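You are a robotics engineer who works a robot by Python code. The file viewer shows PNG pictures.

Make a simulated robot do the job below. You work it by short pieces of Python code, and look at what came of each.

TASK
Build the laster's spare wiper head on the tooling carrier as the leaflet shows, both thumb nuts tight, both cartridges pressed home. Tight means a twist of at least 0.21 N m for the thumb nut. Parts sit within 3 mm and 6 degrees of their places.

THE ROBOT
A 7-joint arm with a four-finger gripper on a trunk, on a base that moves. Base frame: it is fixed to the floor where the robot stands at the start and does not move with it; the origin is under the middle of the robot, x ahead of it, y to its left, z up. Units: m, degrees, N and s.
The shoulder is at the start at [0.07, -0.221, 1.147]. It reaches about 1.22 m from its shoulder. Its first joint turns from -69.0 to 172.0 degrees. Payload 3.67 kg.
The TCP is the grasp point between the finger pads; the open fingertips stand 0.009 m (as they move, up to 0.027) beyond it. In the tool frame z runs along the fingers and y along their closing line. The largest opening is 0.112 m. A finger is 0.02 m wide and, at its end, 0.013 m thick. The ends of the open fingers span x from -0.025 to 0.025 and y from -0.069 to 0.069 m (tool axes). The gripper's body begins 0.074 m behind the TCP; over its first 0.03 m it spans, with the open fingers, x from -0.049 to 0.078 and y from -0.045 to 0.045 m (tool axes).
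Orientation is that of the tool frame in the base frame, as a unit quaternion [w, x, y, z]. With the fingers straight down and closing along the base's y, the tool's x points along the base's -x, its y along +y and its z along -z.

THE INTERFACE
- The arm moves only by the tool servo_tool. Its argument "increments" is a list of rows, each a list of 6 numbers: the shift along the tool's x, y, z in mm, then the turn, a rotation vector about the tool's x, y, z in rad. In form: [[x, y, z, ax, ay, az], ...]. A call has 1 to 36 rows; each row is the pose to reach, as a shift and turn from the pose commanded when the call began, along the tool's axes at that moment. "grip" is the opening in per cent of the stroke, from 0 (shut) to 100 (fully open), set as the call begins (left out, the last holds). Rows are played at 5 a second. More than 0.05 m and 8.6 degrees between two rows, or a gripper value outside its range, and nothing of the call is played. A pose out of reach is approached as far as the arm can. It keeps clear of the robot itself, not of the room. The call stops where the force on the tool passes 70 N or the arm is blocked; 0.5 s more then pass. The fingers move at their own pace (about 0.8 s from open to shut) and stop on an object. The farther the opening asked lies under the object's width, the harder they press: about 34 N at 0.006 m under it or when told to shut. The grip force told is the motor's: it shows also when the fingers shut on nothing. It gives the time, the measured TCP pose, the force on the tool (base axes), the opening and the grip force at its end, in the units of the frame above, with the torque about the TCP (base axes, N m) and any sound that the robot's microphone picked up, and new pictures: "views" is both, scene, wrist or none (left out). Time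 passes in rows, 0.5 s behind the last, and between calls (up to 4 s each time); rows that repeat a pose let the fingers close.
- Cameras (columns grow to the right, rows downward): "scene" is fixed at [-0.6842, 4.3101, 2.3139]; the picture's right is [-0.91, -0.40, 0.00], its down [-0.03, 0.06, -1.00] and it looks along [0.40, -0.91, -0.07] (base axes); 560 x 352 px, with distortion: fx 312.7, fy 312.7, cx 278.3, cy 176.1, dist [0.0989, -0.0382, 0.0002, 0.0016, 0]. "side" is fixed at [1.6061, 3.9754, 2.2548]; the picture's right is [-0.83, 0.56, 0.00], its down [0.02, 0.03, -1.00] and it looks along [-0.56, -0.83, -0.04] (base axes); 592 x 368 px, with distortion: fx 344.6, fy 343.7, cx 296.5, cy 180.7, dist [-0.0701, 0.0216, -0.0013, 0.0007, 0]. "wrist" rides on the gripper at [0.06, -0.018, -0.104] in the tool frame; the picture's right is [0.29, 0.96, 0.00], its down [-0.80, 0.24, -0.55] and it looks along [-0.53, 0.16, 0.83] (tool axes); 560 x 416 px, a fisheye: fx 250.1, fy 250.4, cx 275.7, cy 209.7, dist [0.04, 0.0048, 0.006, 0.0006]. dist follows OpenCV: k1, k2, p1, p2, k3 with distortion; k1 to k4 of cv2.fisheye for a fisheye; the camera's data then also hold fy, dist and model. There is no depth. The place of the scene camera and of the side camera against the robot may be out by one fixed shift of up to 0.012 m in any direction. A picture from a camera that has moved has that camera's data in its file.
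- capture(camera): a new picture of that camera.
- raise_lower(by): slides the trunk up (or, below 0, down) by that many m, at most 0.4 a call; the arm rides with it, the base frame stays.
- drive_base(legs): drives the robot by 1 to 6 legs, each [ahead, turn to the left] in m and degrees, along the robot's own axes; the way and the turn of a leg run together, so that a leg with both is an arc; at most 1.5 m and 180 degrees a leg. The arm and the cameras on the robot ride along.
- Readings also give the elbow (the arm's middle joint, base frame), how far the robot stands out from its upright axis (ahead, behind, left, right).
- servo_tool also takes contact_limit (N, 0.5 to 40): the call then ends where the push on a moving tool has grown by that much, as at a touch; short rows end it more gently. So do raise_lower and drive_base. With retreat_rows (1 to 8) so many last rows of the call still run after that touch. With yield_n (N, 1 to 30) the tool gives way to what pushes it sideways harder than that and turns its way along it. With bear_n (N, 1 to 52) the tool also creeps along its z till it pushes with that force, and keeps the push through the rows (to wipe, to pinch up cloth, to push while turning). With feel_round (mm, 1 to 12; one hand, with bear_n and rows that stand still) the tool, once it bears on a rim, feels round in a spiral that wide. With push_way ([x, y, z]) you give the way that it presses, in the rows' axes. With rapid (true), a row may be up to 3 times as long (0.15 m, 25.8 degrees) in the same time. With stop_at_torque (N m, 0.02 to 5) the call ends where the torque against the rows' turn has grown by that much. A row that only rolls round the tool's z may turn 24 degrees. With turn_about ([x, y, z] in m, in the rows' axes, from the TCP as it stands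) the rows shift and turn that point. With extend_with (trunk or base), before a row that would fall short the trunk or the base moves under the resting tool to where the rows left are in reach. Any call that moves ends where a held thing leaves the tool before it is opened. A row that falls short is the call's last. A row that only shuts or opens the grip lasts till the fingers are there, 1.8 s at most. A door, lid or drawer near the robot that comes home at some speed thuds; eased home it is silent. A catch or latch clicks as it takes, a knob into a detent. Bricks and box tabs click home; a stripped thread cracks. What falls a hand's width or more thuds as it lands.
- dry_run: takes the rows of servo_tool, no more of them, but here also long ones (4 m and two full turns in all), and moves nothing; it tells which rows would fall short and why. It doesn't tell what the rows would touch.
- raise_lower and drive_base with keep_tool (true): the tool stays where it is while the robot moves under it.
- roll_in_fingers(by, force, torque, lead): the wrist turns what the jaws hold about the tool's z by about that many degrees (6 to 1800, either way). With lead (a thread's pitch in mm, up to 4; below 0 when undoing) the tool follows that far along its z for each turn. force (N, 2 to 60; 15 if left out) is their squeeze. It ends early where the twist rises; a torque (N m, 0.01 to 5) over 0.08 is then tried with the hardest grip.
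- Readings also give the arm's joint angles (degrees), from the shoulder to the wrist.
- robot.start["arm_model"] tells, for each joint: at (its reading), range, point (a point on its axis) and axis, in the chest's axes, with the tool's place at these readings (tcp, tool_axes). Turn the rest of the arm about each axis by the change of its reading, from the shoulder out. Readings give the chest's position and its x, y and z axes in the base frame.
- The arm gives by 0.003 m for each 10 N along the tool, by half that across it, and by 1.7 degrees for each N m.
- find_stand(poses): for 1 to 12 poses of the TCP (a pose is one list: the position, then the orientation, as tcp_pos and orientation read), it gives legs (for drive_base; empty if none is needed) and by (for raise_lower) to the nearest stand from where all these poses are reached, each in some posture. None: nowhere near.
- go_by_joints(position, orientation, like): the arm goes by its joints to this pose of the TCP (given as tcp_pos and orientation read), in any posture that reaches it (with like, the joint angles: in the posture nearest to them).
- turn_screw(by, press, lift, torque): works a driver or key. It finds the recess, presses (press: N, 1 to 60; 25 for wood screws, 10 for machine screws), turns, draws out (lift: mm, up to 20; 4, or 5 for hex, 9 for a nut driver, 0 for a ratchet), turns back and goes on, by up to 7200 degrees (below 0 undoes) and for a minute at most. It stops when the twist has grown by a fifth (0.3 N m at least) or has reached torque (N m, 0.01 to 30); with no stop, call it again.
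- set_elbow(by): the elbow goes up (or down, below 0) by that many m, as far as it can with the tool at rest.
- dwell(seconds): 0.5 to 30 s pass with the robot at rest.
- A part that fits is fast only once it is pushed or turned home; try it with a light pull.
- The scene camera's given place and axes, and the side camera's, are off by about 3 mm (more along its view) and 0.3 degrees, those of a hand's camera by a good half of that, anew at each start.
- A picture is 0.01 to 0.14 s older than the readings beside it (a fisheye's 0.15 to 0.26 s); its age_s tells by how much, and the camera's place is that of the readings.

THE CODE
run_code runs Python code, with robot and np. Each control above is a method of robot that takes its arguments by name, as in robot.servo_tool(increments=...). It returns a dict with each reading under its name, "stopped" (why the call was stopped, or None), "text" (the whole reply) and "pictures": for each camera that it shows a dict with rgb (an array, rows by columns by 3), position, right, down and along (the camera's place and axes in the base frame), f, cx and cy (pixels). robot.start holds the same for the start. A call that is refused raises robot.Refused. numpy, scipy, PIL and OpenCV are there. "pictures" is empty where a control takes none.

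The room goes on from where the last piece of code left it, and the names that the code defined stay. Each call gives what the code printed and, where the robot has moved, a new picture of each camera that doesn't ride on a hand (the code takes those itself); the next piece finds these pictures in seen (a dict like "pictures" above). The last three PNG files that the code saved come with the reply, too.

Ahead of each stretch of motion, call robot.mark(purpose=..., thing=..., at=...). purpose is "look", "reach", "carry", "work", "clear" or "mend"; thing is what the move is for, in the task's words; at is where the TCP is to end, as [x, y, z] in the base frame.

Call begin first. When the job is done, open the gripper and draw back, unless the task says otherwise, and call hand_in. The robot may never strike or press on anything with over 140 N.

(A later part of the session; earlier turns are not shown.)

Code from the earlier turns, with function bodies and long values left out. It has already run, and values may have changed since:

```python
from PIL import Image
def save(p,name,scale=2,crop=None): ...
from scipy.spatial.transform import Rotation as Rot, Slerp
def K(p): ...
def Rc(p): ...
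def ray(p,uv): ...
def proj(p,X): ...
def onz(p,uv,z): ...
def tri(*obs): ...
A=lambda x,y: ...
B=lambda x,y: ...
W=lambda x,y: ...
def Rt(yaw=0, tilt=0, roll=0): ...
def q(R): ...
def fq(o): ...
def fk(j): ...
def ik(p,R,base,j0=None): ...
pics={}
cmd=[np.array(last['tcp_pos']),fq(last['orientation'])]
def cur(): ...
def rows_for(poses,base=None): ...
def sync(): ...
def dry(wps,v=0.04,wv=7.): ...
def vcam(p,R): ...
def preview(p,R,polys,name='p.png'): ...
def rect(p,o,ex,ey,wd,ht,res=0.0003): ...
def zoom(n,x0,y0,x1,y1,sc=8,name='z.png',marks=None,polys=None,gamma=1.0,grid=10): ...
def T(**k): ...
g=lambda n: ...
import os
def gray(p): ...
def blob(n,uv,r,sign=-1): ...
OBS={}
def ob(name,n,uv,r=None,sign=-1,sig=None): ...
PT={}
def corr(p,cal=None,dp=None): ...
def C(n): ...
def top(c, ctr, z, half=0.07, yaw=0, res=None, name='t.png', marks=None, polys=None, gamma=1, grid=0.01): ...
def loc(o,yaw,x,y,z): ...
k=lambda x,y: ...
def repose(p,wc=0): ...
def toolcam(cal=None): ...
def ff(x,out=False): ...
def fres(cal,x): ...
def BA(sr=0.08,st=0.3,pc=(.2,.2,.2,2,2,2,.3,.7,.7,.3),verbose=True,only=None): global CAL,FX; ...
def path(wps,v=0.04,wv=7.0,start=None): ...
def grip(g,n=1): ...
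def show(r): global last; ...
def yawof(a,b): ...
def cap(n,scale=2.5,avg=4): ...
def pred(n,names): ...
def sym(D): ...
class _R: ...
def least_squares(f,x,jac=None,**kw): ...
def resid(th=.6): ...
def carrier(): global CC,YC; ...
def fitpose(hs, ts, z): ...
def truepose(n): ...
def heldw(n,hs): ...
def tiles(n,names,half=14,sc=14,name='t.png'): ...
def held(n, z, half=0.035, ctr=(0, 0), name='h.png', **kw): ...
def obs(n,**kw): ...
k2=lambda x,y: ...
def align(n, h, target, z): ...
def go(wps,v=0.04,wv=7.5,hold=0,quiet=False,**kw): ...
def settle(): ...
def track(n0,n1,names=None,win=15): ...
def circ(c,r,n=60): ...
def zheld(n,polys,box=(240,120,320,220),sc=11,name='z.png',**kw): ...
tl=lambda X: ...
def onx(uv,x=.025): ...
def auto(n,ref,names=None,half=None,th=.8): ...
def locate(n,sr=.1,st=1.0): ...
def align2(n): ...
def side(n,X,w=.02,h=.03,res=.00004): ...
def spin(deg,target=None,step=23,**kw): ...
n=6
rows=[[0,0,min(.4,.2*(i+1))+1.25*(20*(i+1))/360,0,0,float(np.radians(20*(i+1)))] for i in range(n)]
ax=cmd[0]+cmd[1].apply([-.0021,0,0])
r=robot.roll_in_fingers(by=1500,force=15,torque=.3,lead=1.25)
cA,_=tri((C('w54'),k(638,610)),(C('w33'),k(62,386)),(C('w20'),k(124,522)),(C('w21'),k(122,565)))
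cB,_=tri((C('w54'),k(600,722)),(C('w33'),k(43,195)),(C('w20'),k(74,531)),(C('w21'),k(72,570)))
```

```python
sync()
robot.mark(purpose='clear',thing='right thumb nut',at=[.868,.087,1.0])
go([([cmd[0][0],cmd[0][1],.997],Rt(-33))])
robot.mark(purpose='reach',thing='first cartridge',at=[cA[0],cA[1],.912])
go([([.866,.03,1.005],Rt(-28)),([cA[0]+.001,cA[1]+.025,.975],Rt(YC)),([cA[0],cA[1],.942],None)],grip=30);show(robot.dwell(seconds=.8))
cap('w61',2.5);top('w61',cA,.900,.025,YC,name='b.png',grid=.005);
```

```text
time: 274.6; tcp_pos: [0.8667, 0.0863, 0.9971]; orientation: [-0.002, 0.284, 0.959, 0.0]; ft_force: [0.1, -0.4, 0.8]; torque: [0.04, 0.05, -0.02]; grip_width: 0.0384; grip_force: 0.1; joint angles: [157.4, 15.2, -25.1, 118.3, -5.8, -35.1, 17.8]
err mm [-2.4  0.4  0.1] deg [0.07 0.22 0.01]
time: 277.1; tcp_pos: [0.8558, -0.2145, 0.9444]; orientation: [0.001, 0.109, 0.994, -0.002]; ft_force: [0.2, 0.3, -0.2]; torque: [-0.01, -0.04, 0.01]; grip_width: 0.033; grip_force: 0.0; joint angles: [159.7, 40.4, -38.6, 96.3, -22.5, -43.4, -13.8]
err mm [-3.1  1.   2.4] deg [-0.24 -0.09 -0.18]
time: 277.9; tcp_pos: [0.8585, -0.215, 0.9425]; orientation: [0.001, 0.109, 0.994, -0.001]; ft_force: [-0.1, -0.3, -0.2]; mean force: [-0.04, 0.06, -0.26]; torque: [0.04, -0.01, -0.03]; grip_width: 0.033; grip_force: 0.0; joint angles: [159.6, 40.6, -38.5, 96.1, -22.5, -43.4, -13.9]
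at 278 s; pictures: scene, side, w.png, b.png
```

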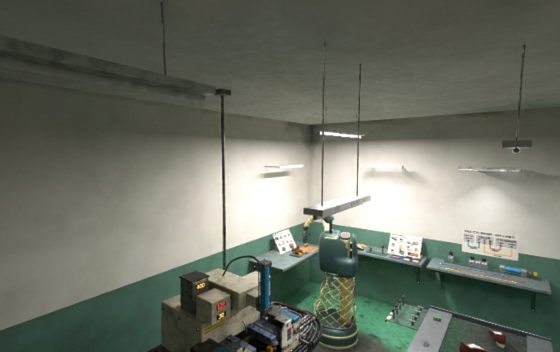

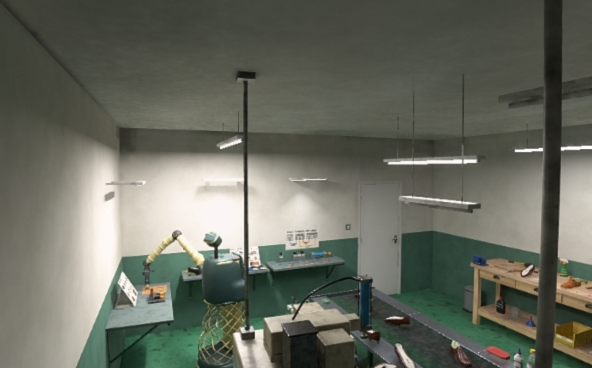

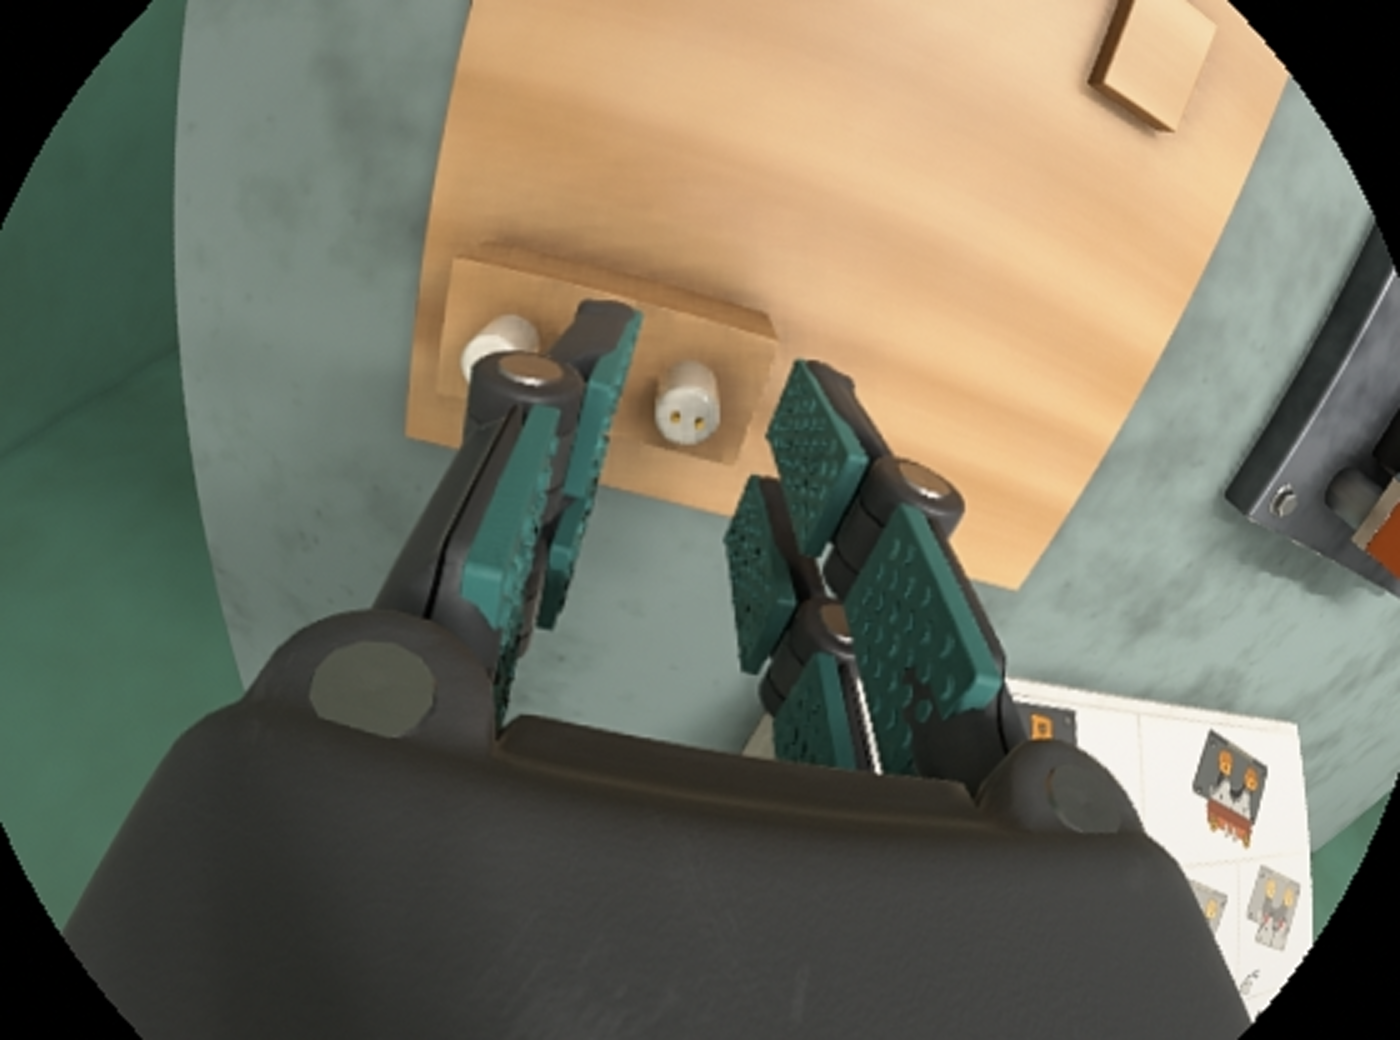

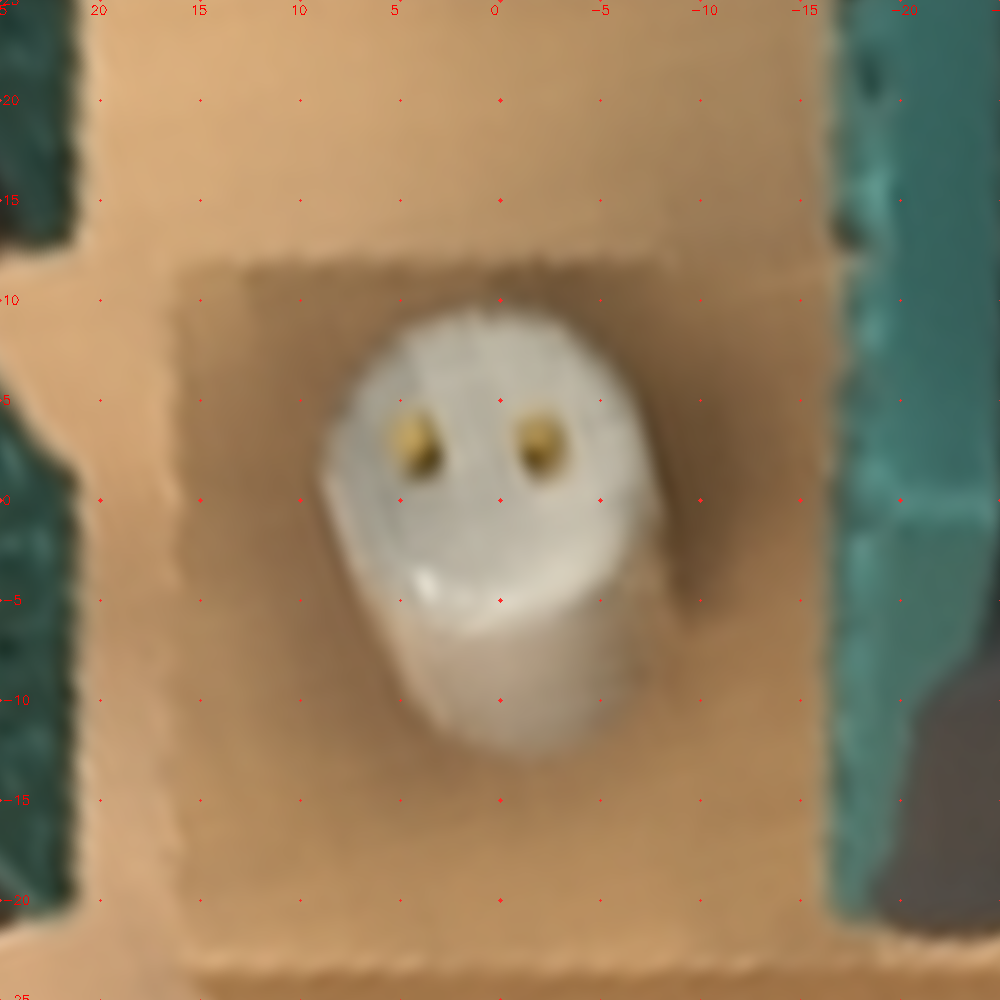

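```python
cmd[0]=cur()[0];cmd[1]=Rot.from_rotvec([-.1,0,-.12],degrees=True)*cmd[1]
pA=loc(cA,YC,.0017,.0008,.911)
r=go([(pA,Rt(YC))],v=.015);assert not r['stopped']
r=grip(0);assert .009<r['grip_width']<.017
cap('w62');held('w62',.011,.025,grid=.005,name='a.png');os.remove('w.png')
```

```text
time: 279.1; tcp_pos: [0.8592, -0.2154, 0.9119]; orientation: [0.001, 0.109, 0.994, -0.002]; ft_force: [0.5, -0.1, 0.3]; torque: [0.0, -0.02, 0.0]; grip_width: 0.033; grip_force: 0.0; joint angles: [156.8, 42.3, -37.5, 95.6, -22.7, -41.0, -13.8]
err mm [-1.5 -0.3  0.9] deg [-0.24 -0.09 -0.18]
time: 279.6; tcp_pos: [0.8597, -0.2155, 0.9108]; orientation: [0.0, 0.11, 0.994, -0.002]; ft_force: [-0.4, -2.3, -0.4]; mean force: [-0.34, -1.15, -0.14]; torque: [-0.04, 0.05, -0.02]; grip_width: 0.0119; grip_force: 33.5; joint angles: [156.6, 42.4, -37.4, 95.5, -22.7, -41.1, -13.8]
at 280 s; pictures: scene, side, a.png
```

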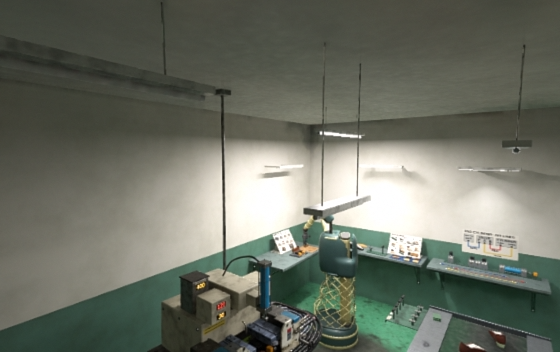

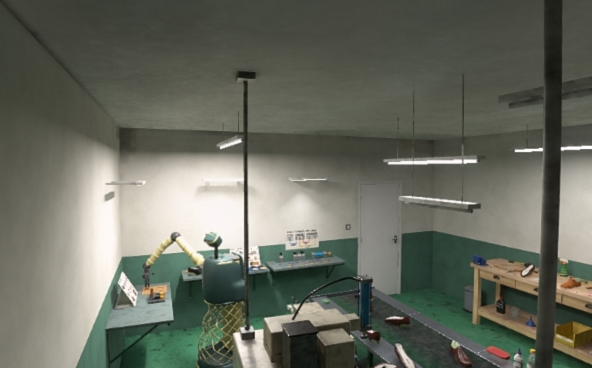

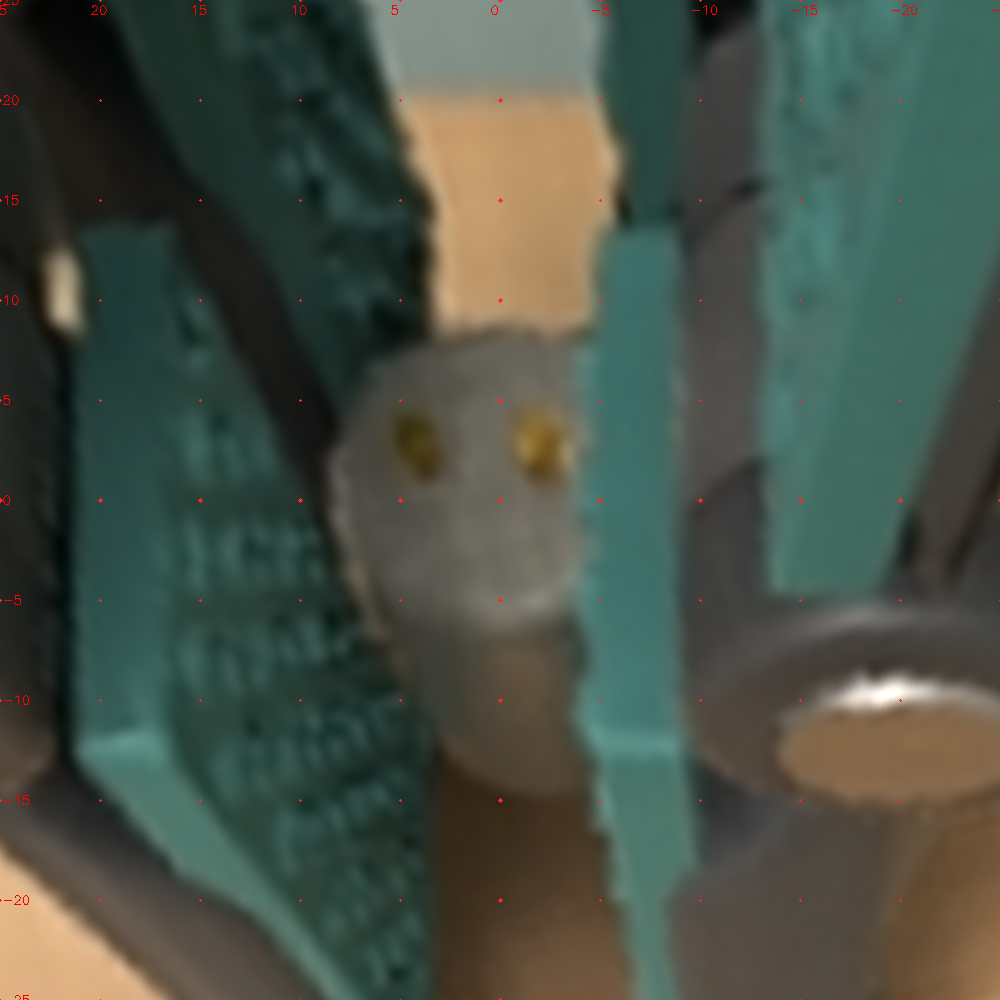

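```python
robot.mark(purpose='carry',thing='first cartridge into the left bore',at=[*PT['boreL'][:2],.965])
r=go([(cmd[0]+[0,-.0002,.036],None)],v=.006,contact_limit=15);assert not r['stopped']
p=np.r_[PT['boreL'][:2],1.003]
go([(cmd[0]+[0,.01,.03],None),([.868,.0,1.035],None),(p+[-.003,-.025,.03],None),(p,None)]);show(robot.dwell(seconds=.8))
cap('w63');zheld('w63',[circ([0,0,.0095],.008),circ([0,0,.0295],.008),circ([0,0,.0555],.005)],(245,115,310,210),11)
tiles('w63',['postR','postL','washFL','pinR','pinL','boreL'])
```

```text
time: 281.7; tcp_pos: [0.8619, -0.2151, 0.9485]; orientation: [0.001, 0.109, 0.994, -0.001]; ft_force: [0.4, 0.1, -0.5]; torque: [-0.01, 0.01, 0.02]; grip_width: 0.0119; grip_force: 34.2; joint angles: [159.8, 40.9, -38.2, 95.4, -22.9, -44.2, -13.6]
err mm [1.2 0.2 1.5] deg [-0.13 -0.1  -0.18]
time: 284.8; tcp_pos: [0.8819, 0.1632, 1.0017]; orientation: [0.001, 0.109, 0.994, -0.001]; ft_force: [-0.2, 0.0, -0.6]; torque: [0.02, -0.02, 0.01]; grip_width: 0.0119; grip_force: 34.0; joint angles: [156.7, 11.8, -17.8, 119.4, -6.1, -34.9, 5.4]
err mm [-2.6  0.6 -1.3] deg [-0.13 -0.1  -0.18]
time: 285.6; tcp_pos: [0.8822, 0.163, 1.0016]; orientation: [0.001, 0.109, 0.994, -0.002]; ft_force: [-0.2, -1.1, -1.1]; mean force: [-0.06, 0.15, -0.1]; torque: [0.0, 0.01, 0.02]; grip_width: 0.0119; grip_force: 33.8; joint angles: [156.7, 11.8, -17.8, 119.4, -6.1, -34.9, 5.4]
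at 286 s; pictures: scene, side, w.png, z.png, t.png
```

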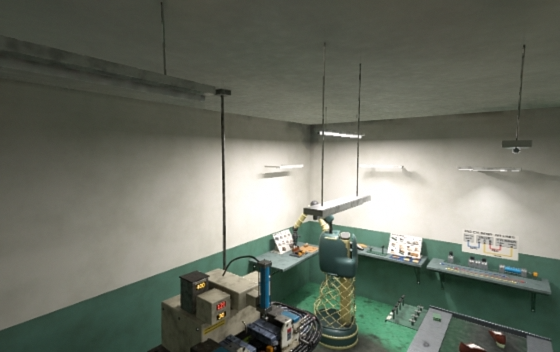

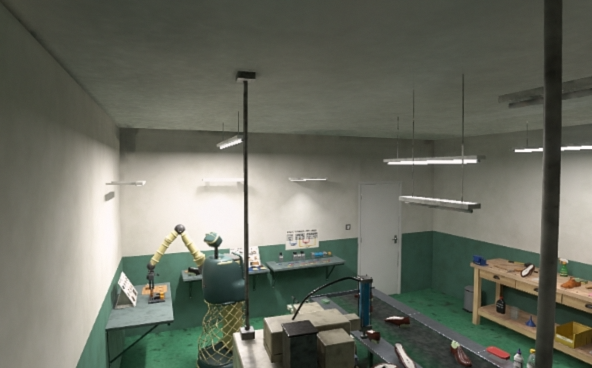

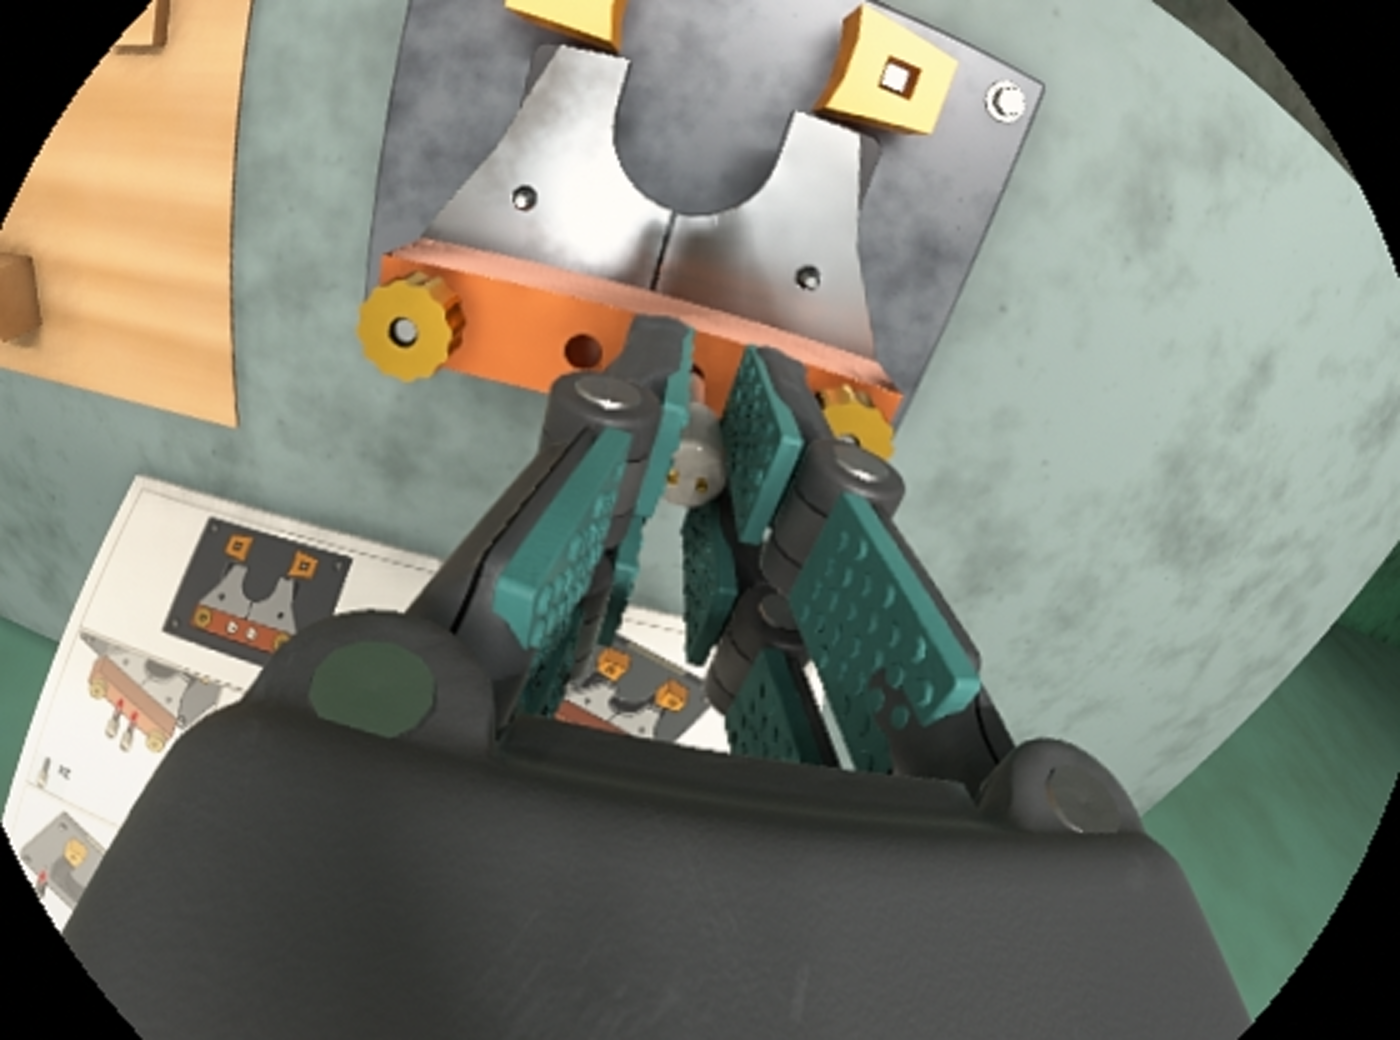

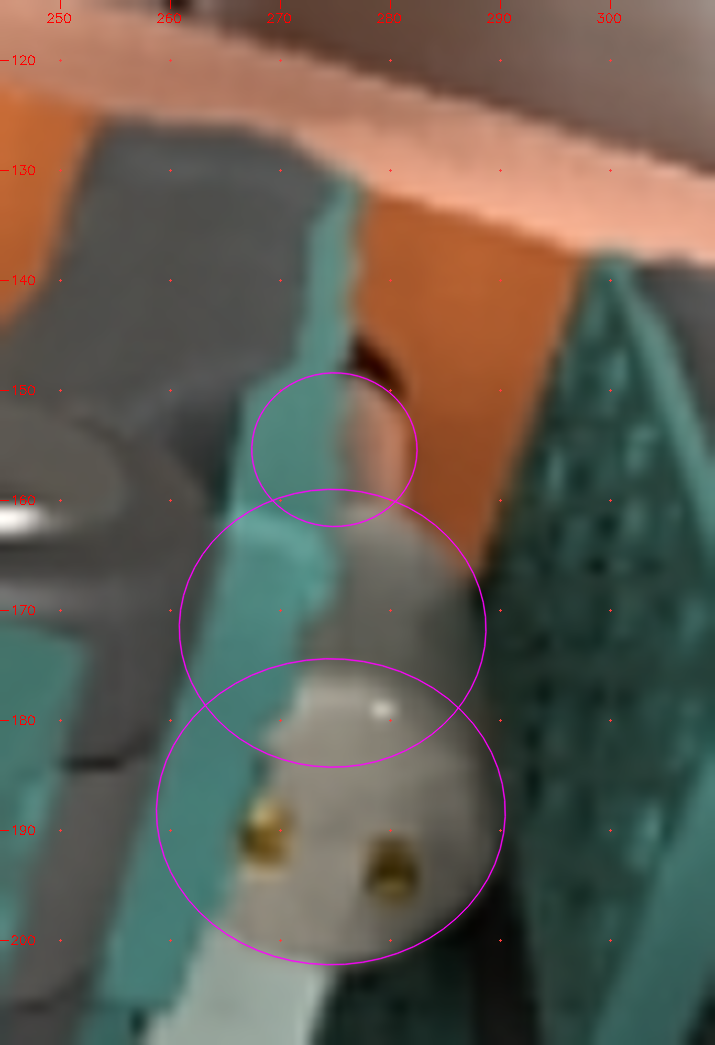

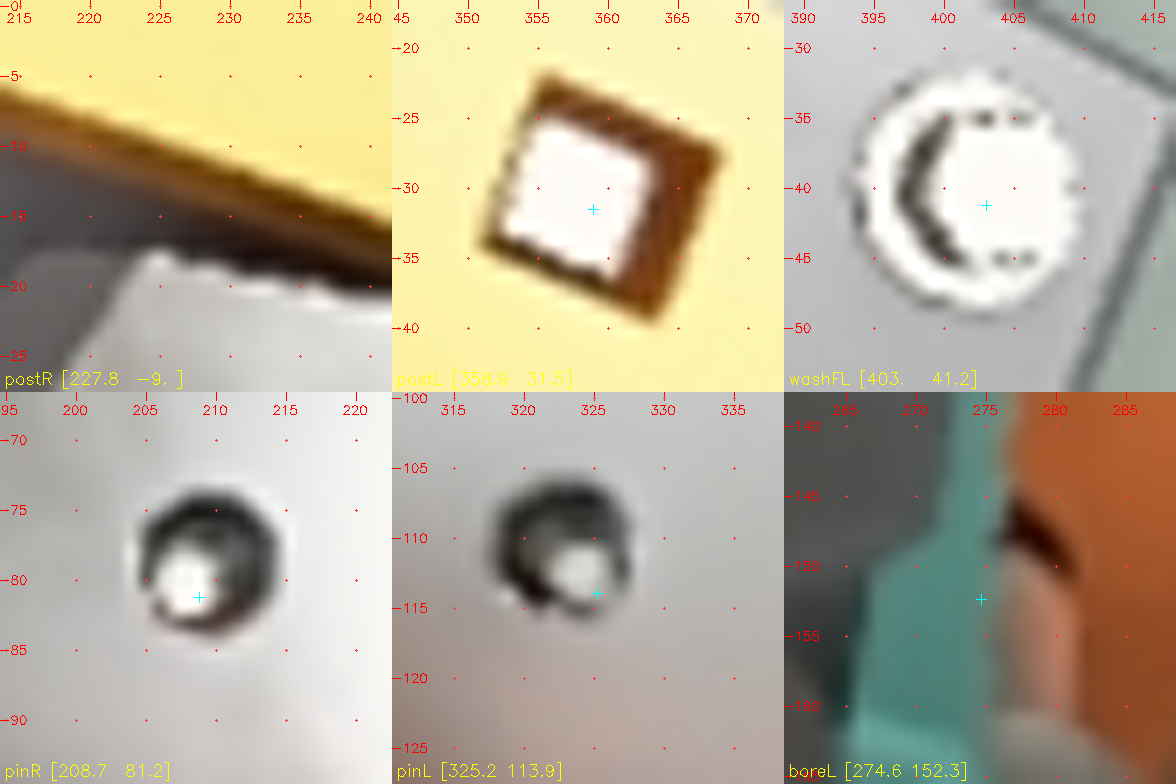

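```python
obs('w63',postL=(357.7,30.7),washFL=(401.8,40.2),pinR=(207.7,80),pinL=(324,112.5));ob('boreR','w63',k(583,351),11);ob('studR','w63',k(405,329))
locate('w63');print(onz(C('w63'),OBS[('boreR','w63')][0],.9342)-PT['boreR'])
hc=np.array([-.0002,0,.0555]);p=align('w63',hc,PT['boreL'],.996)
cmd[1]=Rot.from_rotvec([-.12,-.1,-.12],degrees=True)*cmd[1];p=PT['boreL']-Rt(YC).apply(hc);p[2]=.995
r=go([(p,Rt(YC)),([p[0],p[1],.960],None)],v=.003,contact_limit=6)
cap('w64',2);auto('w64','w63',['washFL','postL','pinR','pinL','studR']);auto('w64','w63',['boreR'],half=.007);locate('w64');p=align('w64',hc,PT['boreL'],.96)
```

```text
w63 ['postL', 'washFL', 'pinR', 'pinL', 'boreR', 'studR'] [ 0.07 -0.01  0.    0.61  0.65  0.48] res px 0.72
[0.0005 0.0002 0.    ]
offset mm [-1.42  0.95 12.4 ] true-cmd [-1.72  1.16 -0.9 ] rot [-0.17 -0.1  -0.18]
time: 288.6; tcp_pos: [0.8854, 0.1629, 0.9737]; orientation: [0.0, 0.109, 0.994, 0.0]; ft_force: [-1.1, 0.6, -0.3]; torque: [0.09, 0.0, -0.01]; grip_width: 0.0119; grip_force: 33.6; joint angles: [153.8, 12.7, -17.5, 119.5, -6.1, -31.9, 5.3]; stopped in row 13: the force on the tool changed by as much as was asked; the commanded pose now lies on the row's line, as far along as the tool got
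postL 0.98 [0.  0.5] | washFL 0.93 [0.  0.8] | pinR 0.91 [ 0.4 -0.3] | pinL 0.93 [0.6 0.3] | studR 0.98 [ 0.9 -0.9] | 
boreR 0.79 [ 0.7 -0.6] | 
w64 ['postL', 'washFL', 'pinR', 'pinL', 'studR'] [-0.    0.    0.03 -0.18  0.05 -1.25] res px 0.23
offset mm [  0.85   0.33 -17.25] true-cmd [ 0.86  0.33 -1.25] rot [-0.    0.   -0.15]
at 289 s; pictures: scene, side, w.png
```

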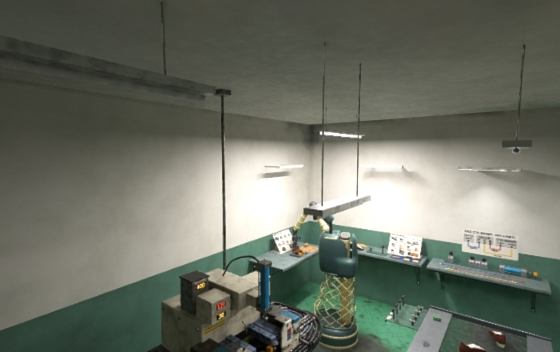

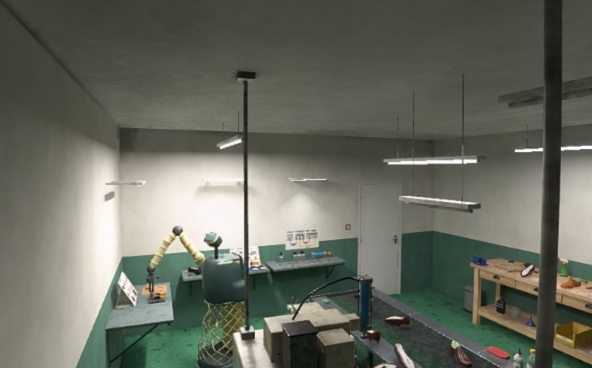

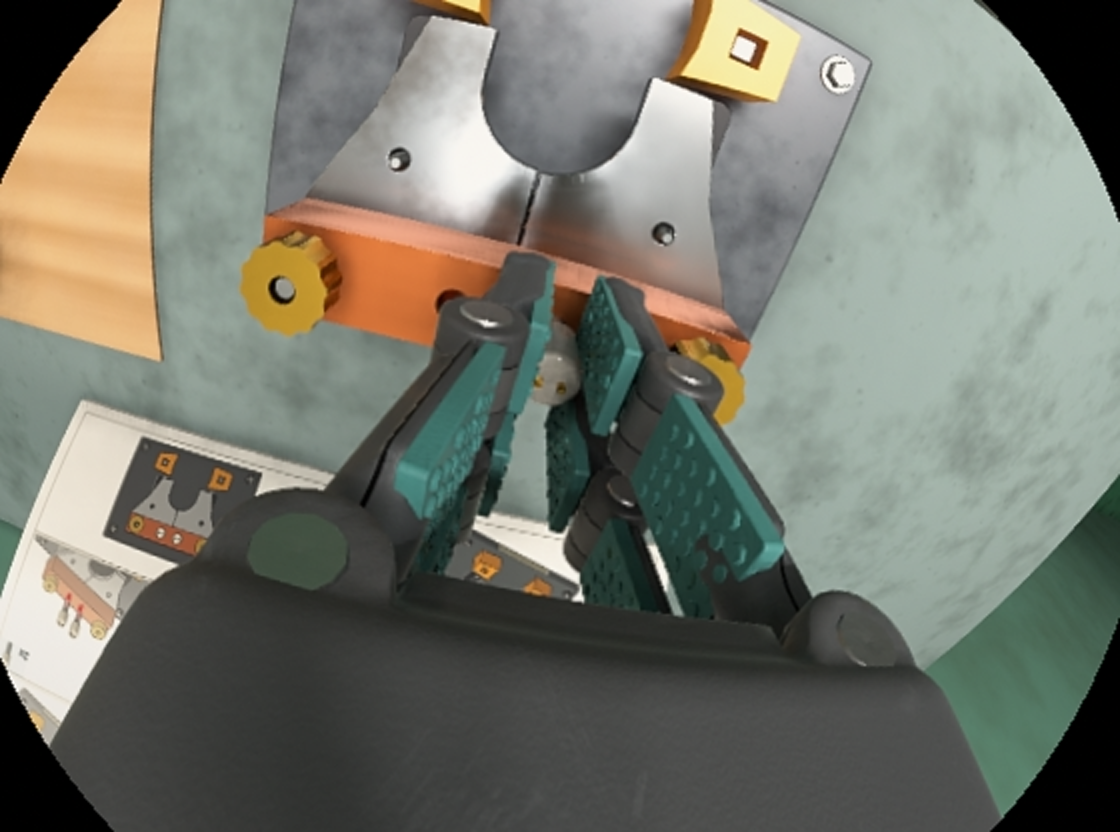

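```python
print(cmd)
print(PT)
cap('w65',2)
```

```text
[array([0.8852, 0.163 , 0.9724]), Rotation.from_matrix(array([[-0.9769,  0.2137,  0.    ],
                            [ 0.2137,  0.9769, -0.    ],
                            [-0.    , -0.    , -1.    ]]))]
{'padB': array([0.9961, 0.3417, 0.8762]), 'padA': array([0.8372, 0.3909, 0.8762]), 'sp1': array([1.1044, 0.3432, 0.8773]), 'sp2': array([1.1489, 0.4851, 0.8773]), 'bandR': array([1.0753, 0.4586, 0.8766]), 'bandL': array([1.0688, 0.5503, 0.8766]), 'bar1': array([1.212 , 0.3817, 0.8795]), 'bar4': array([1.2483, 0.4998, 0.8795]), 'bar2': array([1.2262, 0.4263, 0.879 ]), 'tabFL': array([0.8106, 0.7622, 0.8533]), 'tabRL': array([1.377 , 0.6474, 0.8485]), 'postR': array([0.7668, 0.1183, 0.891 ]), 'postL': array([0.7895, 0.2219, 0.891 ]), 'pinL': array([0.8582, 0.1996, 0.9098]), 'studL': array([0.8947, 0.2079, 0.9487]), 'cRL': array([0.9428, 0.2518, 0.8629]), 'cFL': array([0.7781, 0.2884, 0.8585]), 'wLh': array([ 0.7667, -0.0771,  0.8678]), 'nutL': array([ 0.8596, -0.1086,  0.8673]), 'nutR': array([ 0.8659, -0.1732,  0.8673]), 'leafBL': array([1.0663, 0.2551, 0.8549]), 'leafBR': array([ 0.983 , -0.1597,  0.8478]), 'bar3': array([1.2349, 0.4551, 0.8791]), 'pinR': array([0.8386, 0.1098, 0.9098]), 'pinRb': array([0.8386, 0.1098, 0.8692]), 'pinLb': array([0.8582, 0.1996, 0.8692]), 'studLb': array([0.8947, 0.2079, 0.8692]), 'washRL': array([0.9224, 0.2409, 0.87  ]), 'washFR': array([0.743 , 0.0754, 0.87  ]), 'washFL': array([0.7857, 0.2708, 0.87  ]), 'studRb': array([0.8682, 0.0871, 0.8692]), 'studR': array([0.8682, 0.0871, 0.9487]), 'wLp': array([ 0.7292, -0.0803,  0.8678]), 'wRh': array([ 0.7219, -0.2389,  0.8689]), 'trayFL': array([ 0.6837, -0.0098,  0.8504]), 'washRR': array([0.8796, 0.0455, 0.87  ]), 'boreL': array([0.8845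, 0.1626, 0.9342]), 'boreR': array([0.8781, 0.1332, 0.9342])}
at 289 s; pictures: w.png
```

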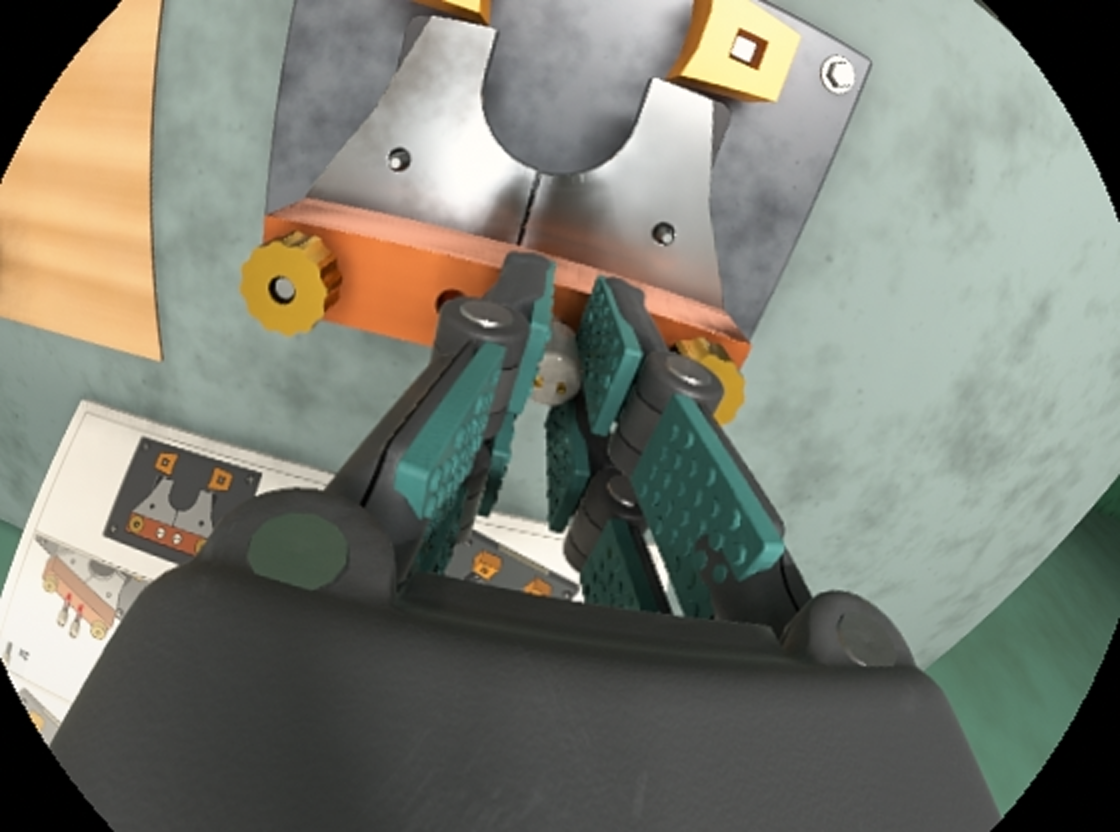

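```python
t=cmd[0].copy(); t[0]-=.0003; t[1]-=.0002; t[2]=.9575
robot.mark(purpose='work',thing='first cartridge',at=[t[0],t[1],.964])
r=go([(t,None)],v=.002,hold=2,contact_limit=28)
cap('w66',2)
auto('w66','w63');locate('w66');print(truepose('w66')[0])
```

```text
time: 291.2; tcp_pos: [0.8849, 0.163, 0.9632]; orientation: [0.001, 0.109, 0.994, -0.001]; ft_force: [-1.2, -0.2, 8.7]; mean force: [-0.59, 0.44, 10.12]; torque: [0.08, 0.02, 0.0]; grip_width: 0.0119; grip_force: 34.1; joint angles: [152.8, 12.9, -17.5, 119.6, -6.1, -30.7, 5.3]; heard: snap
err mm [-0.   0.2  5.7] deg [-0.13 -0.1  -0.18]
postL 0.97 [-0.1  0.3] | washFL 0.92 [-0.1  0.4] | pinR 0.91 [0.1 0. ] | pinL 0.91 [0.3 0.3] | boreR 0.64 [ 0.3 -0.4] | studR 0.98 [ 0.4 -0.4] | 
w66 ['postL', 'washFL', 'pinR', 'pinL', 'studR'] [ 0.01  0.01  0.03  0.07 -0.09 -0.53] res px 0.22
[0.8849 0.163  0.9627]
at 291 s; pictures: scene, side, w.png
```

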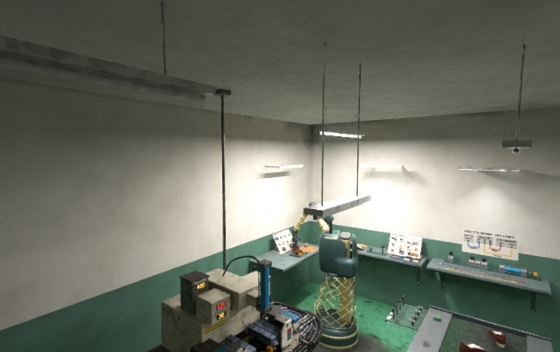

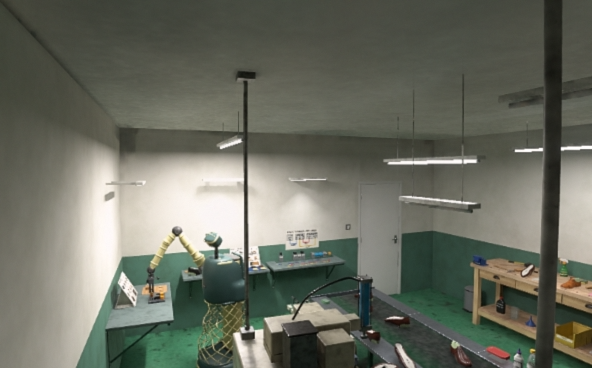

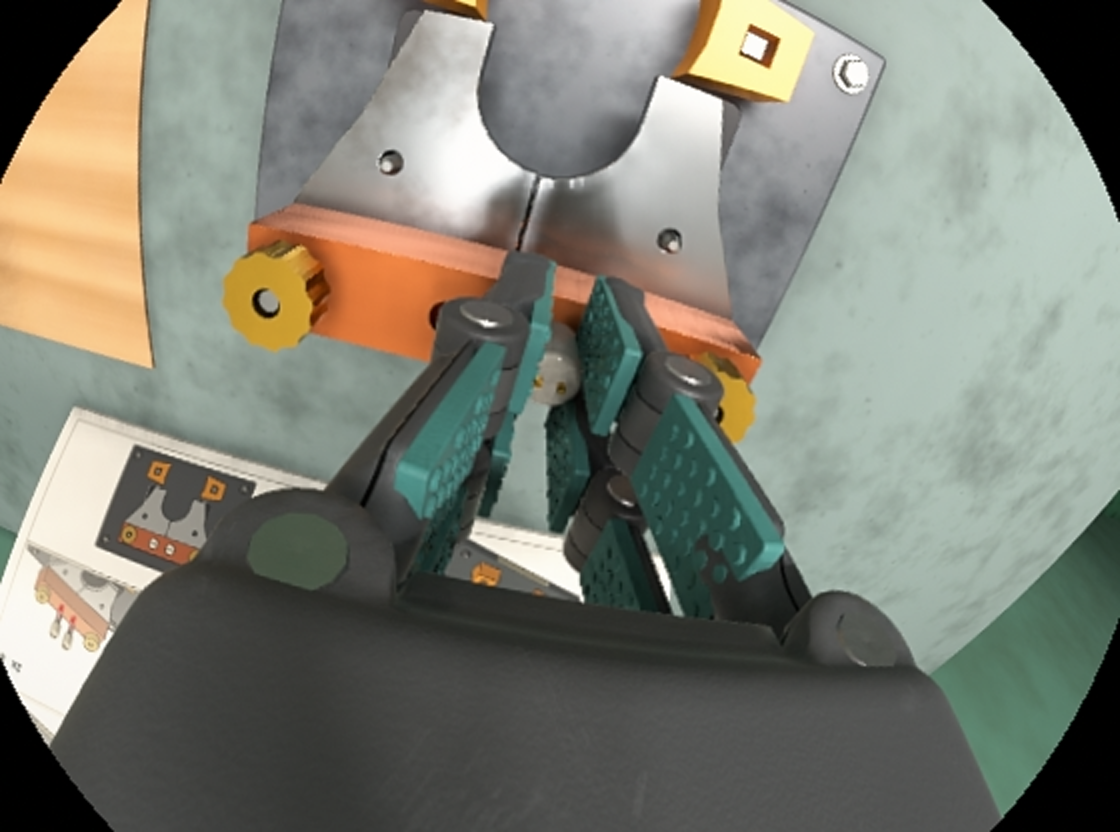

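```python
t=cmd[0].copy(); t[2]=.9655
robot.mark(purpose='work',thing='first cartridge (light pull check)',at=list(t))
r=go([(t,None)],v=.002,hold=3)
cap('w67',2)
auto('w67','w63');locate('w67');print(truepose('w67')[0])
ims=[np.array(Image.fromarray(pics[n]['rgb'][140:220,245:310]).resize((65*6,80*6),Image.BICUBIC)) for n in ['w65','w66','w67']]
Image.fromarray(np.hstack(ims)).save('z.png')
```

```text
time: 293.1; tcp_pos: [0.8843, 0.1621, 0.9636]; orientation: [-0.002, 0.105, 0.994, 0.002]; ft_force: [-3.8, 2.6, -8.4]; mean force: [-1.53, 2.06, -7.59]; torque: [0.09, 0.08, -0.03]; grip_width: 0.0119; grip_force: 33.7; joint angles: [153.1, 13.3, -17.4, 119.4, -6.2, -31.4, 4.9]
err mm [-0.6 -0.7 -1.9] deg [0.25 0.2  0.28]
postL 0.97 [-0.8 -0.5] | washFL 0.94 [-0.8 -0.4] | pinR 0.93 [-0.9 -0.3] | pinL 0.92 [-0.8 -0.7] | boreR 0.64 [-0.8 -0.9] | studR 0.98 [-0.8 -0.6] | 
w67 ['postL', 'washFL', 'pinR', 'pinL', 'studR'] [ 0.   -0.02  0.07  0.87  0.55  0.18] res px 0.27
[0.8852 0.1627 0.9638]
at 293 s; pictures: scene, side, w.png, z.png
```

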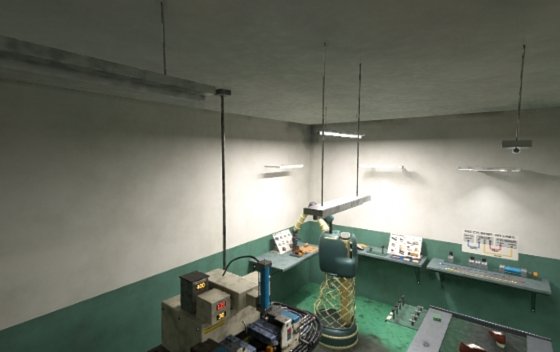

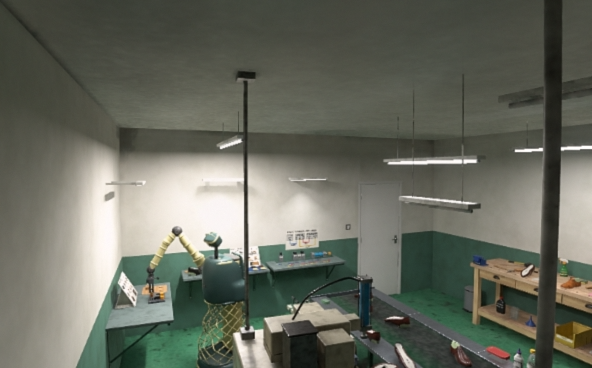

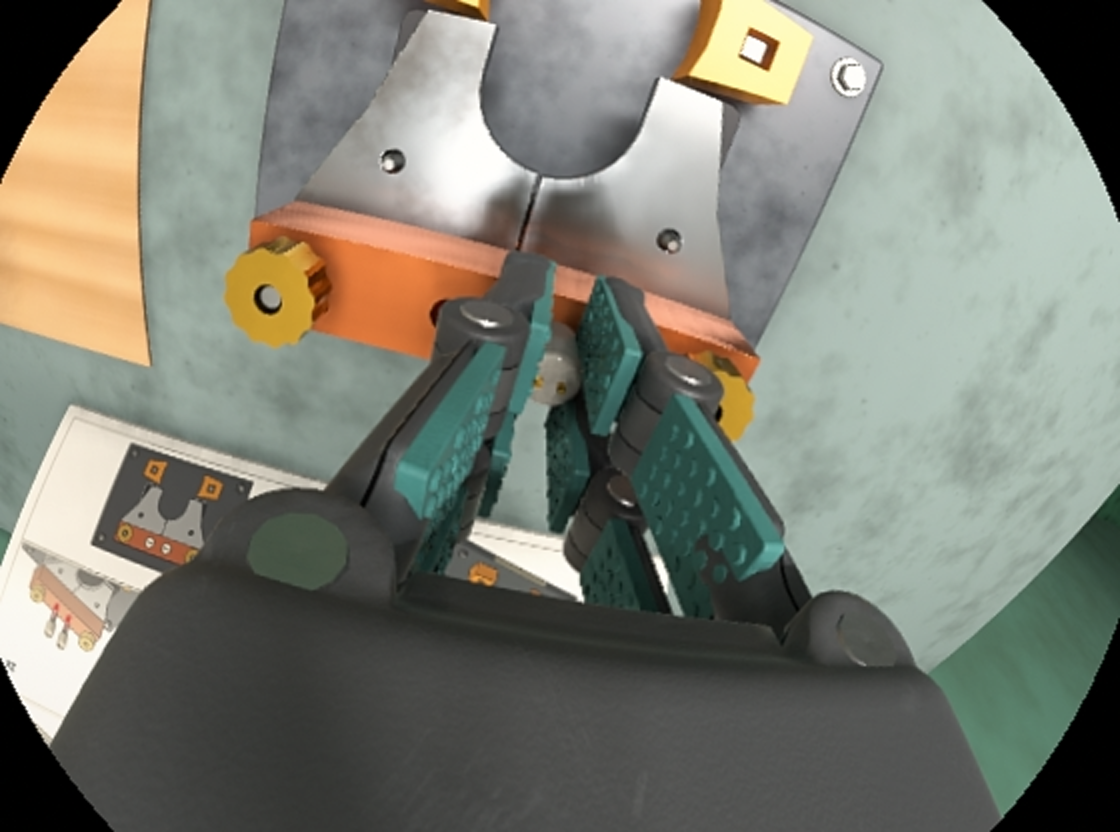

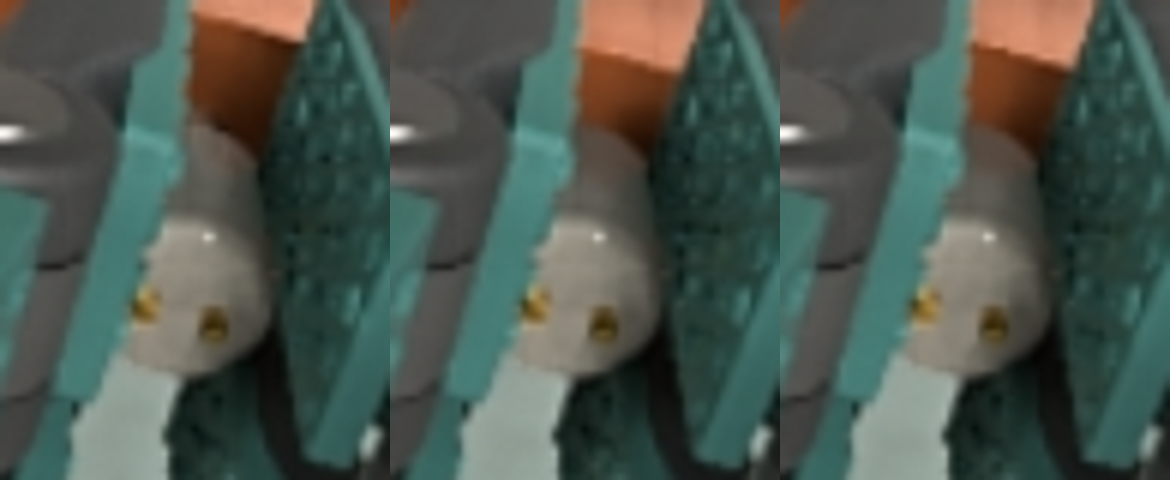

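```python
p0=cmd[0].copy()
robot.mark(purpose='clear',thing='first cartridge',at=[p0[0],p0[1],1.0])
grip(19)
go([(np.array([p0[0],p0[1],1.0]),None)],v=.014)
cap('w68',2)
import shutil; shutil.copy('w.png','w68.png')
hv=np.array([cB[0]+.001,cB[1]+.0005,.942])
robot.mark(purpose='reach',thing='second cartridge',at=[hv[0],hv[1],.911])
wps=[(np.array([.876,.06,1.01]),None),(np.array([.856,-.17,.995]),None),(np.array([hv[0],hv[1]+.01,.965]),None),(hv,Rt(YC))]
go(wps,v=.04,grip=30)
show(robot.dwell(seconds=.8))
cap('w69',2)
top('w69',cB,.900,.025,YC,grid=.005);print(cB)
```

```text
time: 294.8; tcp_pos: [0.8852, 0.1626, 0.9652]; orientation: [-0.001, 0.107, 0.994, 0.001]; ft_force: [-0.3, -0.1, 0.1]; mean force: [-0.18, -0.32, -0.4]; torque: [-0.01, 0.02, 0.0]; grip_width: 0.0209; grip_force: 0.0; joint angles: [153.0, 13.0, -17.4, 119.4, -6.2, -31.3, 5.0]
time: 296.1; tcp_pos: [0.8851, 0.1626, 1.0003]; orientation: [-0.001, 0.107, 0.994, 0.001]; ft_force: [-0.4, 0.3, 0.6]; torque: [-0.04, -0.01, -0.01]; grip_width: 0.0209; grip_force: 0.1; joint angles: [156.4, 12.1, -17.8, 119.0, -5.9, -35.1, 4.9]
err mm [ 0.2 -0.2  0.3] deg [0.13 0.1  0.05]
time: 299.9; tcp_pos: [0.8488, -0.2593, 0.9451]; orientation: [-0.001, 0.106, 0.994, -0.001]; ft_force: [-0.3, -0.8, -0.1]; torque: [0.03, 0.0, -0.01]; grip_width: 0.0339; grip_force: 0.0; joint angles: [158.6, 42.0, -41.3, 91.4, -18.7, -45.4, -20.6]
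err mm [-0.5  4.3  3.1] deg [-0.1   0.13  0.17]
time: 300.7; tcp_pos: [0.8493, -0.262, 0.9413]; orientation: [-0.001, 0.106, 0.994, 0.002]; ft_force: [-0.1, -0.1, 0.1]; mean force: [0.03, -0.06, -0.09]; torque: [0.01, 0.0, 0.0]; grip_width: 0.0339; grip_force: 0.0; joint angles: [158.7, 41.7, -41.4, 91.7, -18.7, -45.2, -20.4]
[ 0.8483 -0.2641  0.8999]
at 301 s; pictures: scene, side, w68.png, w.png, t.png
```

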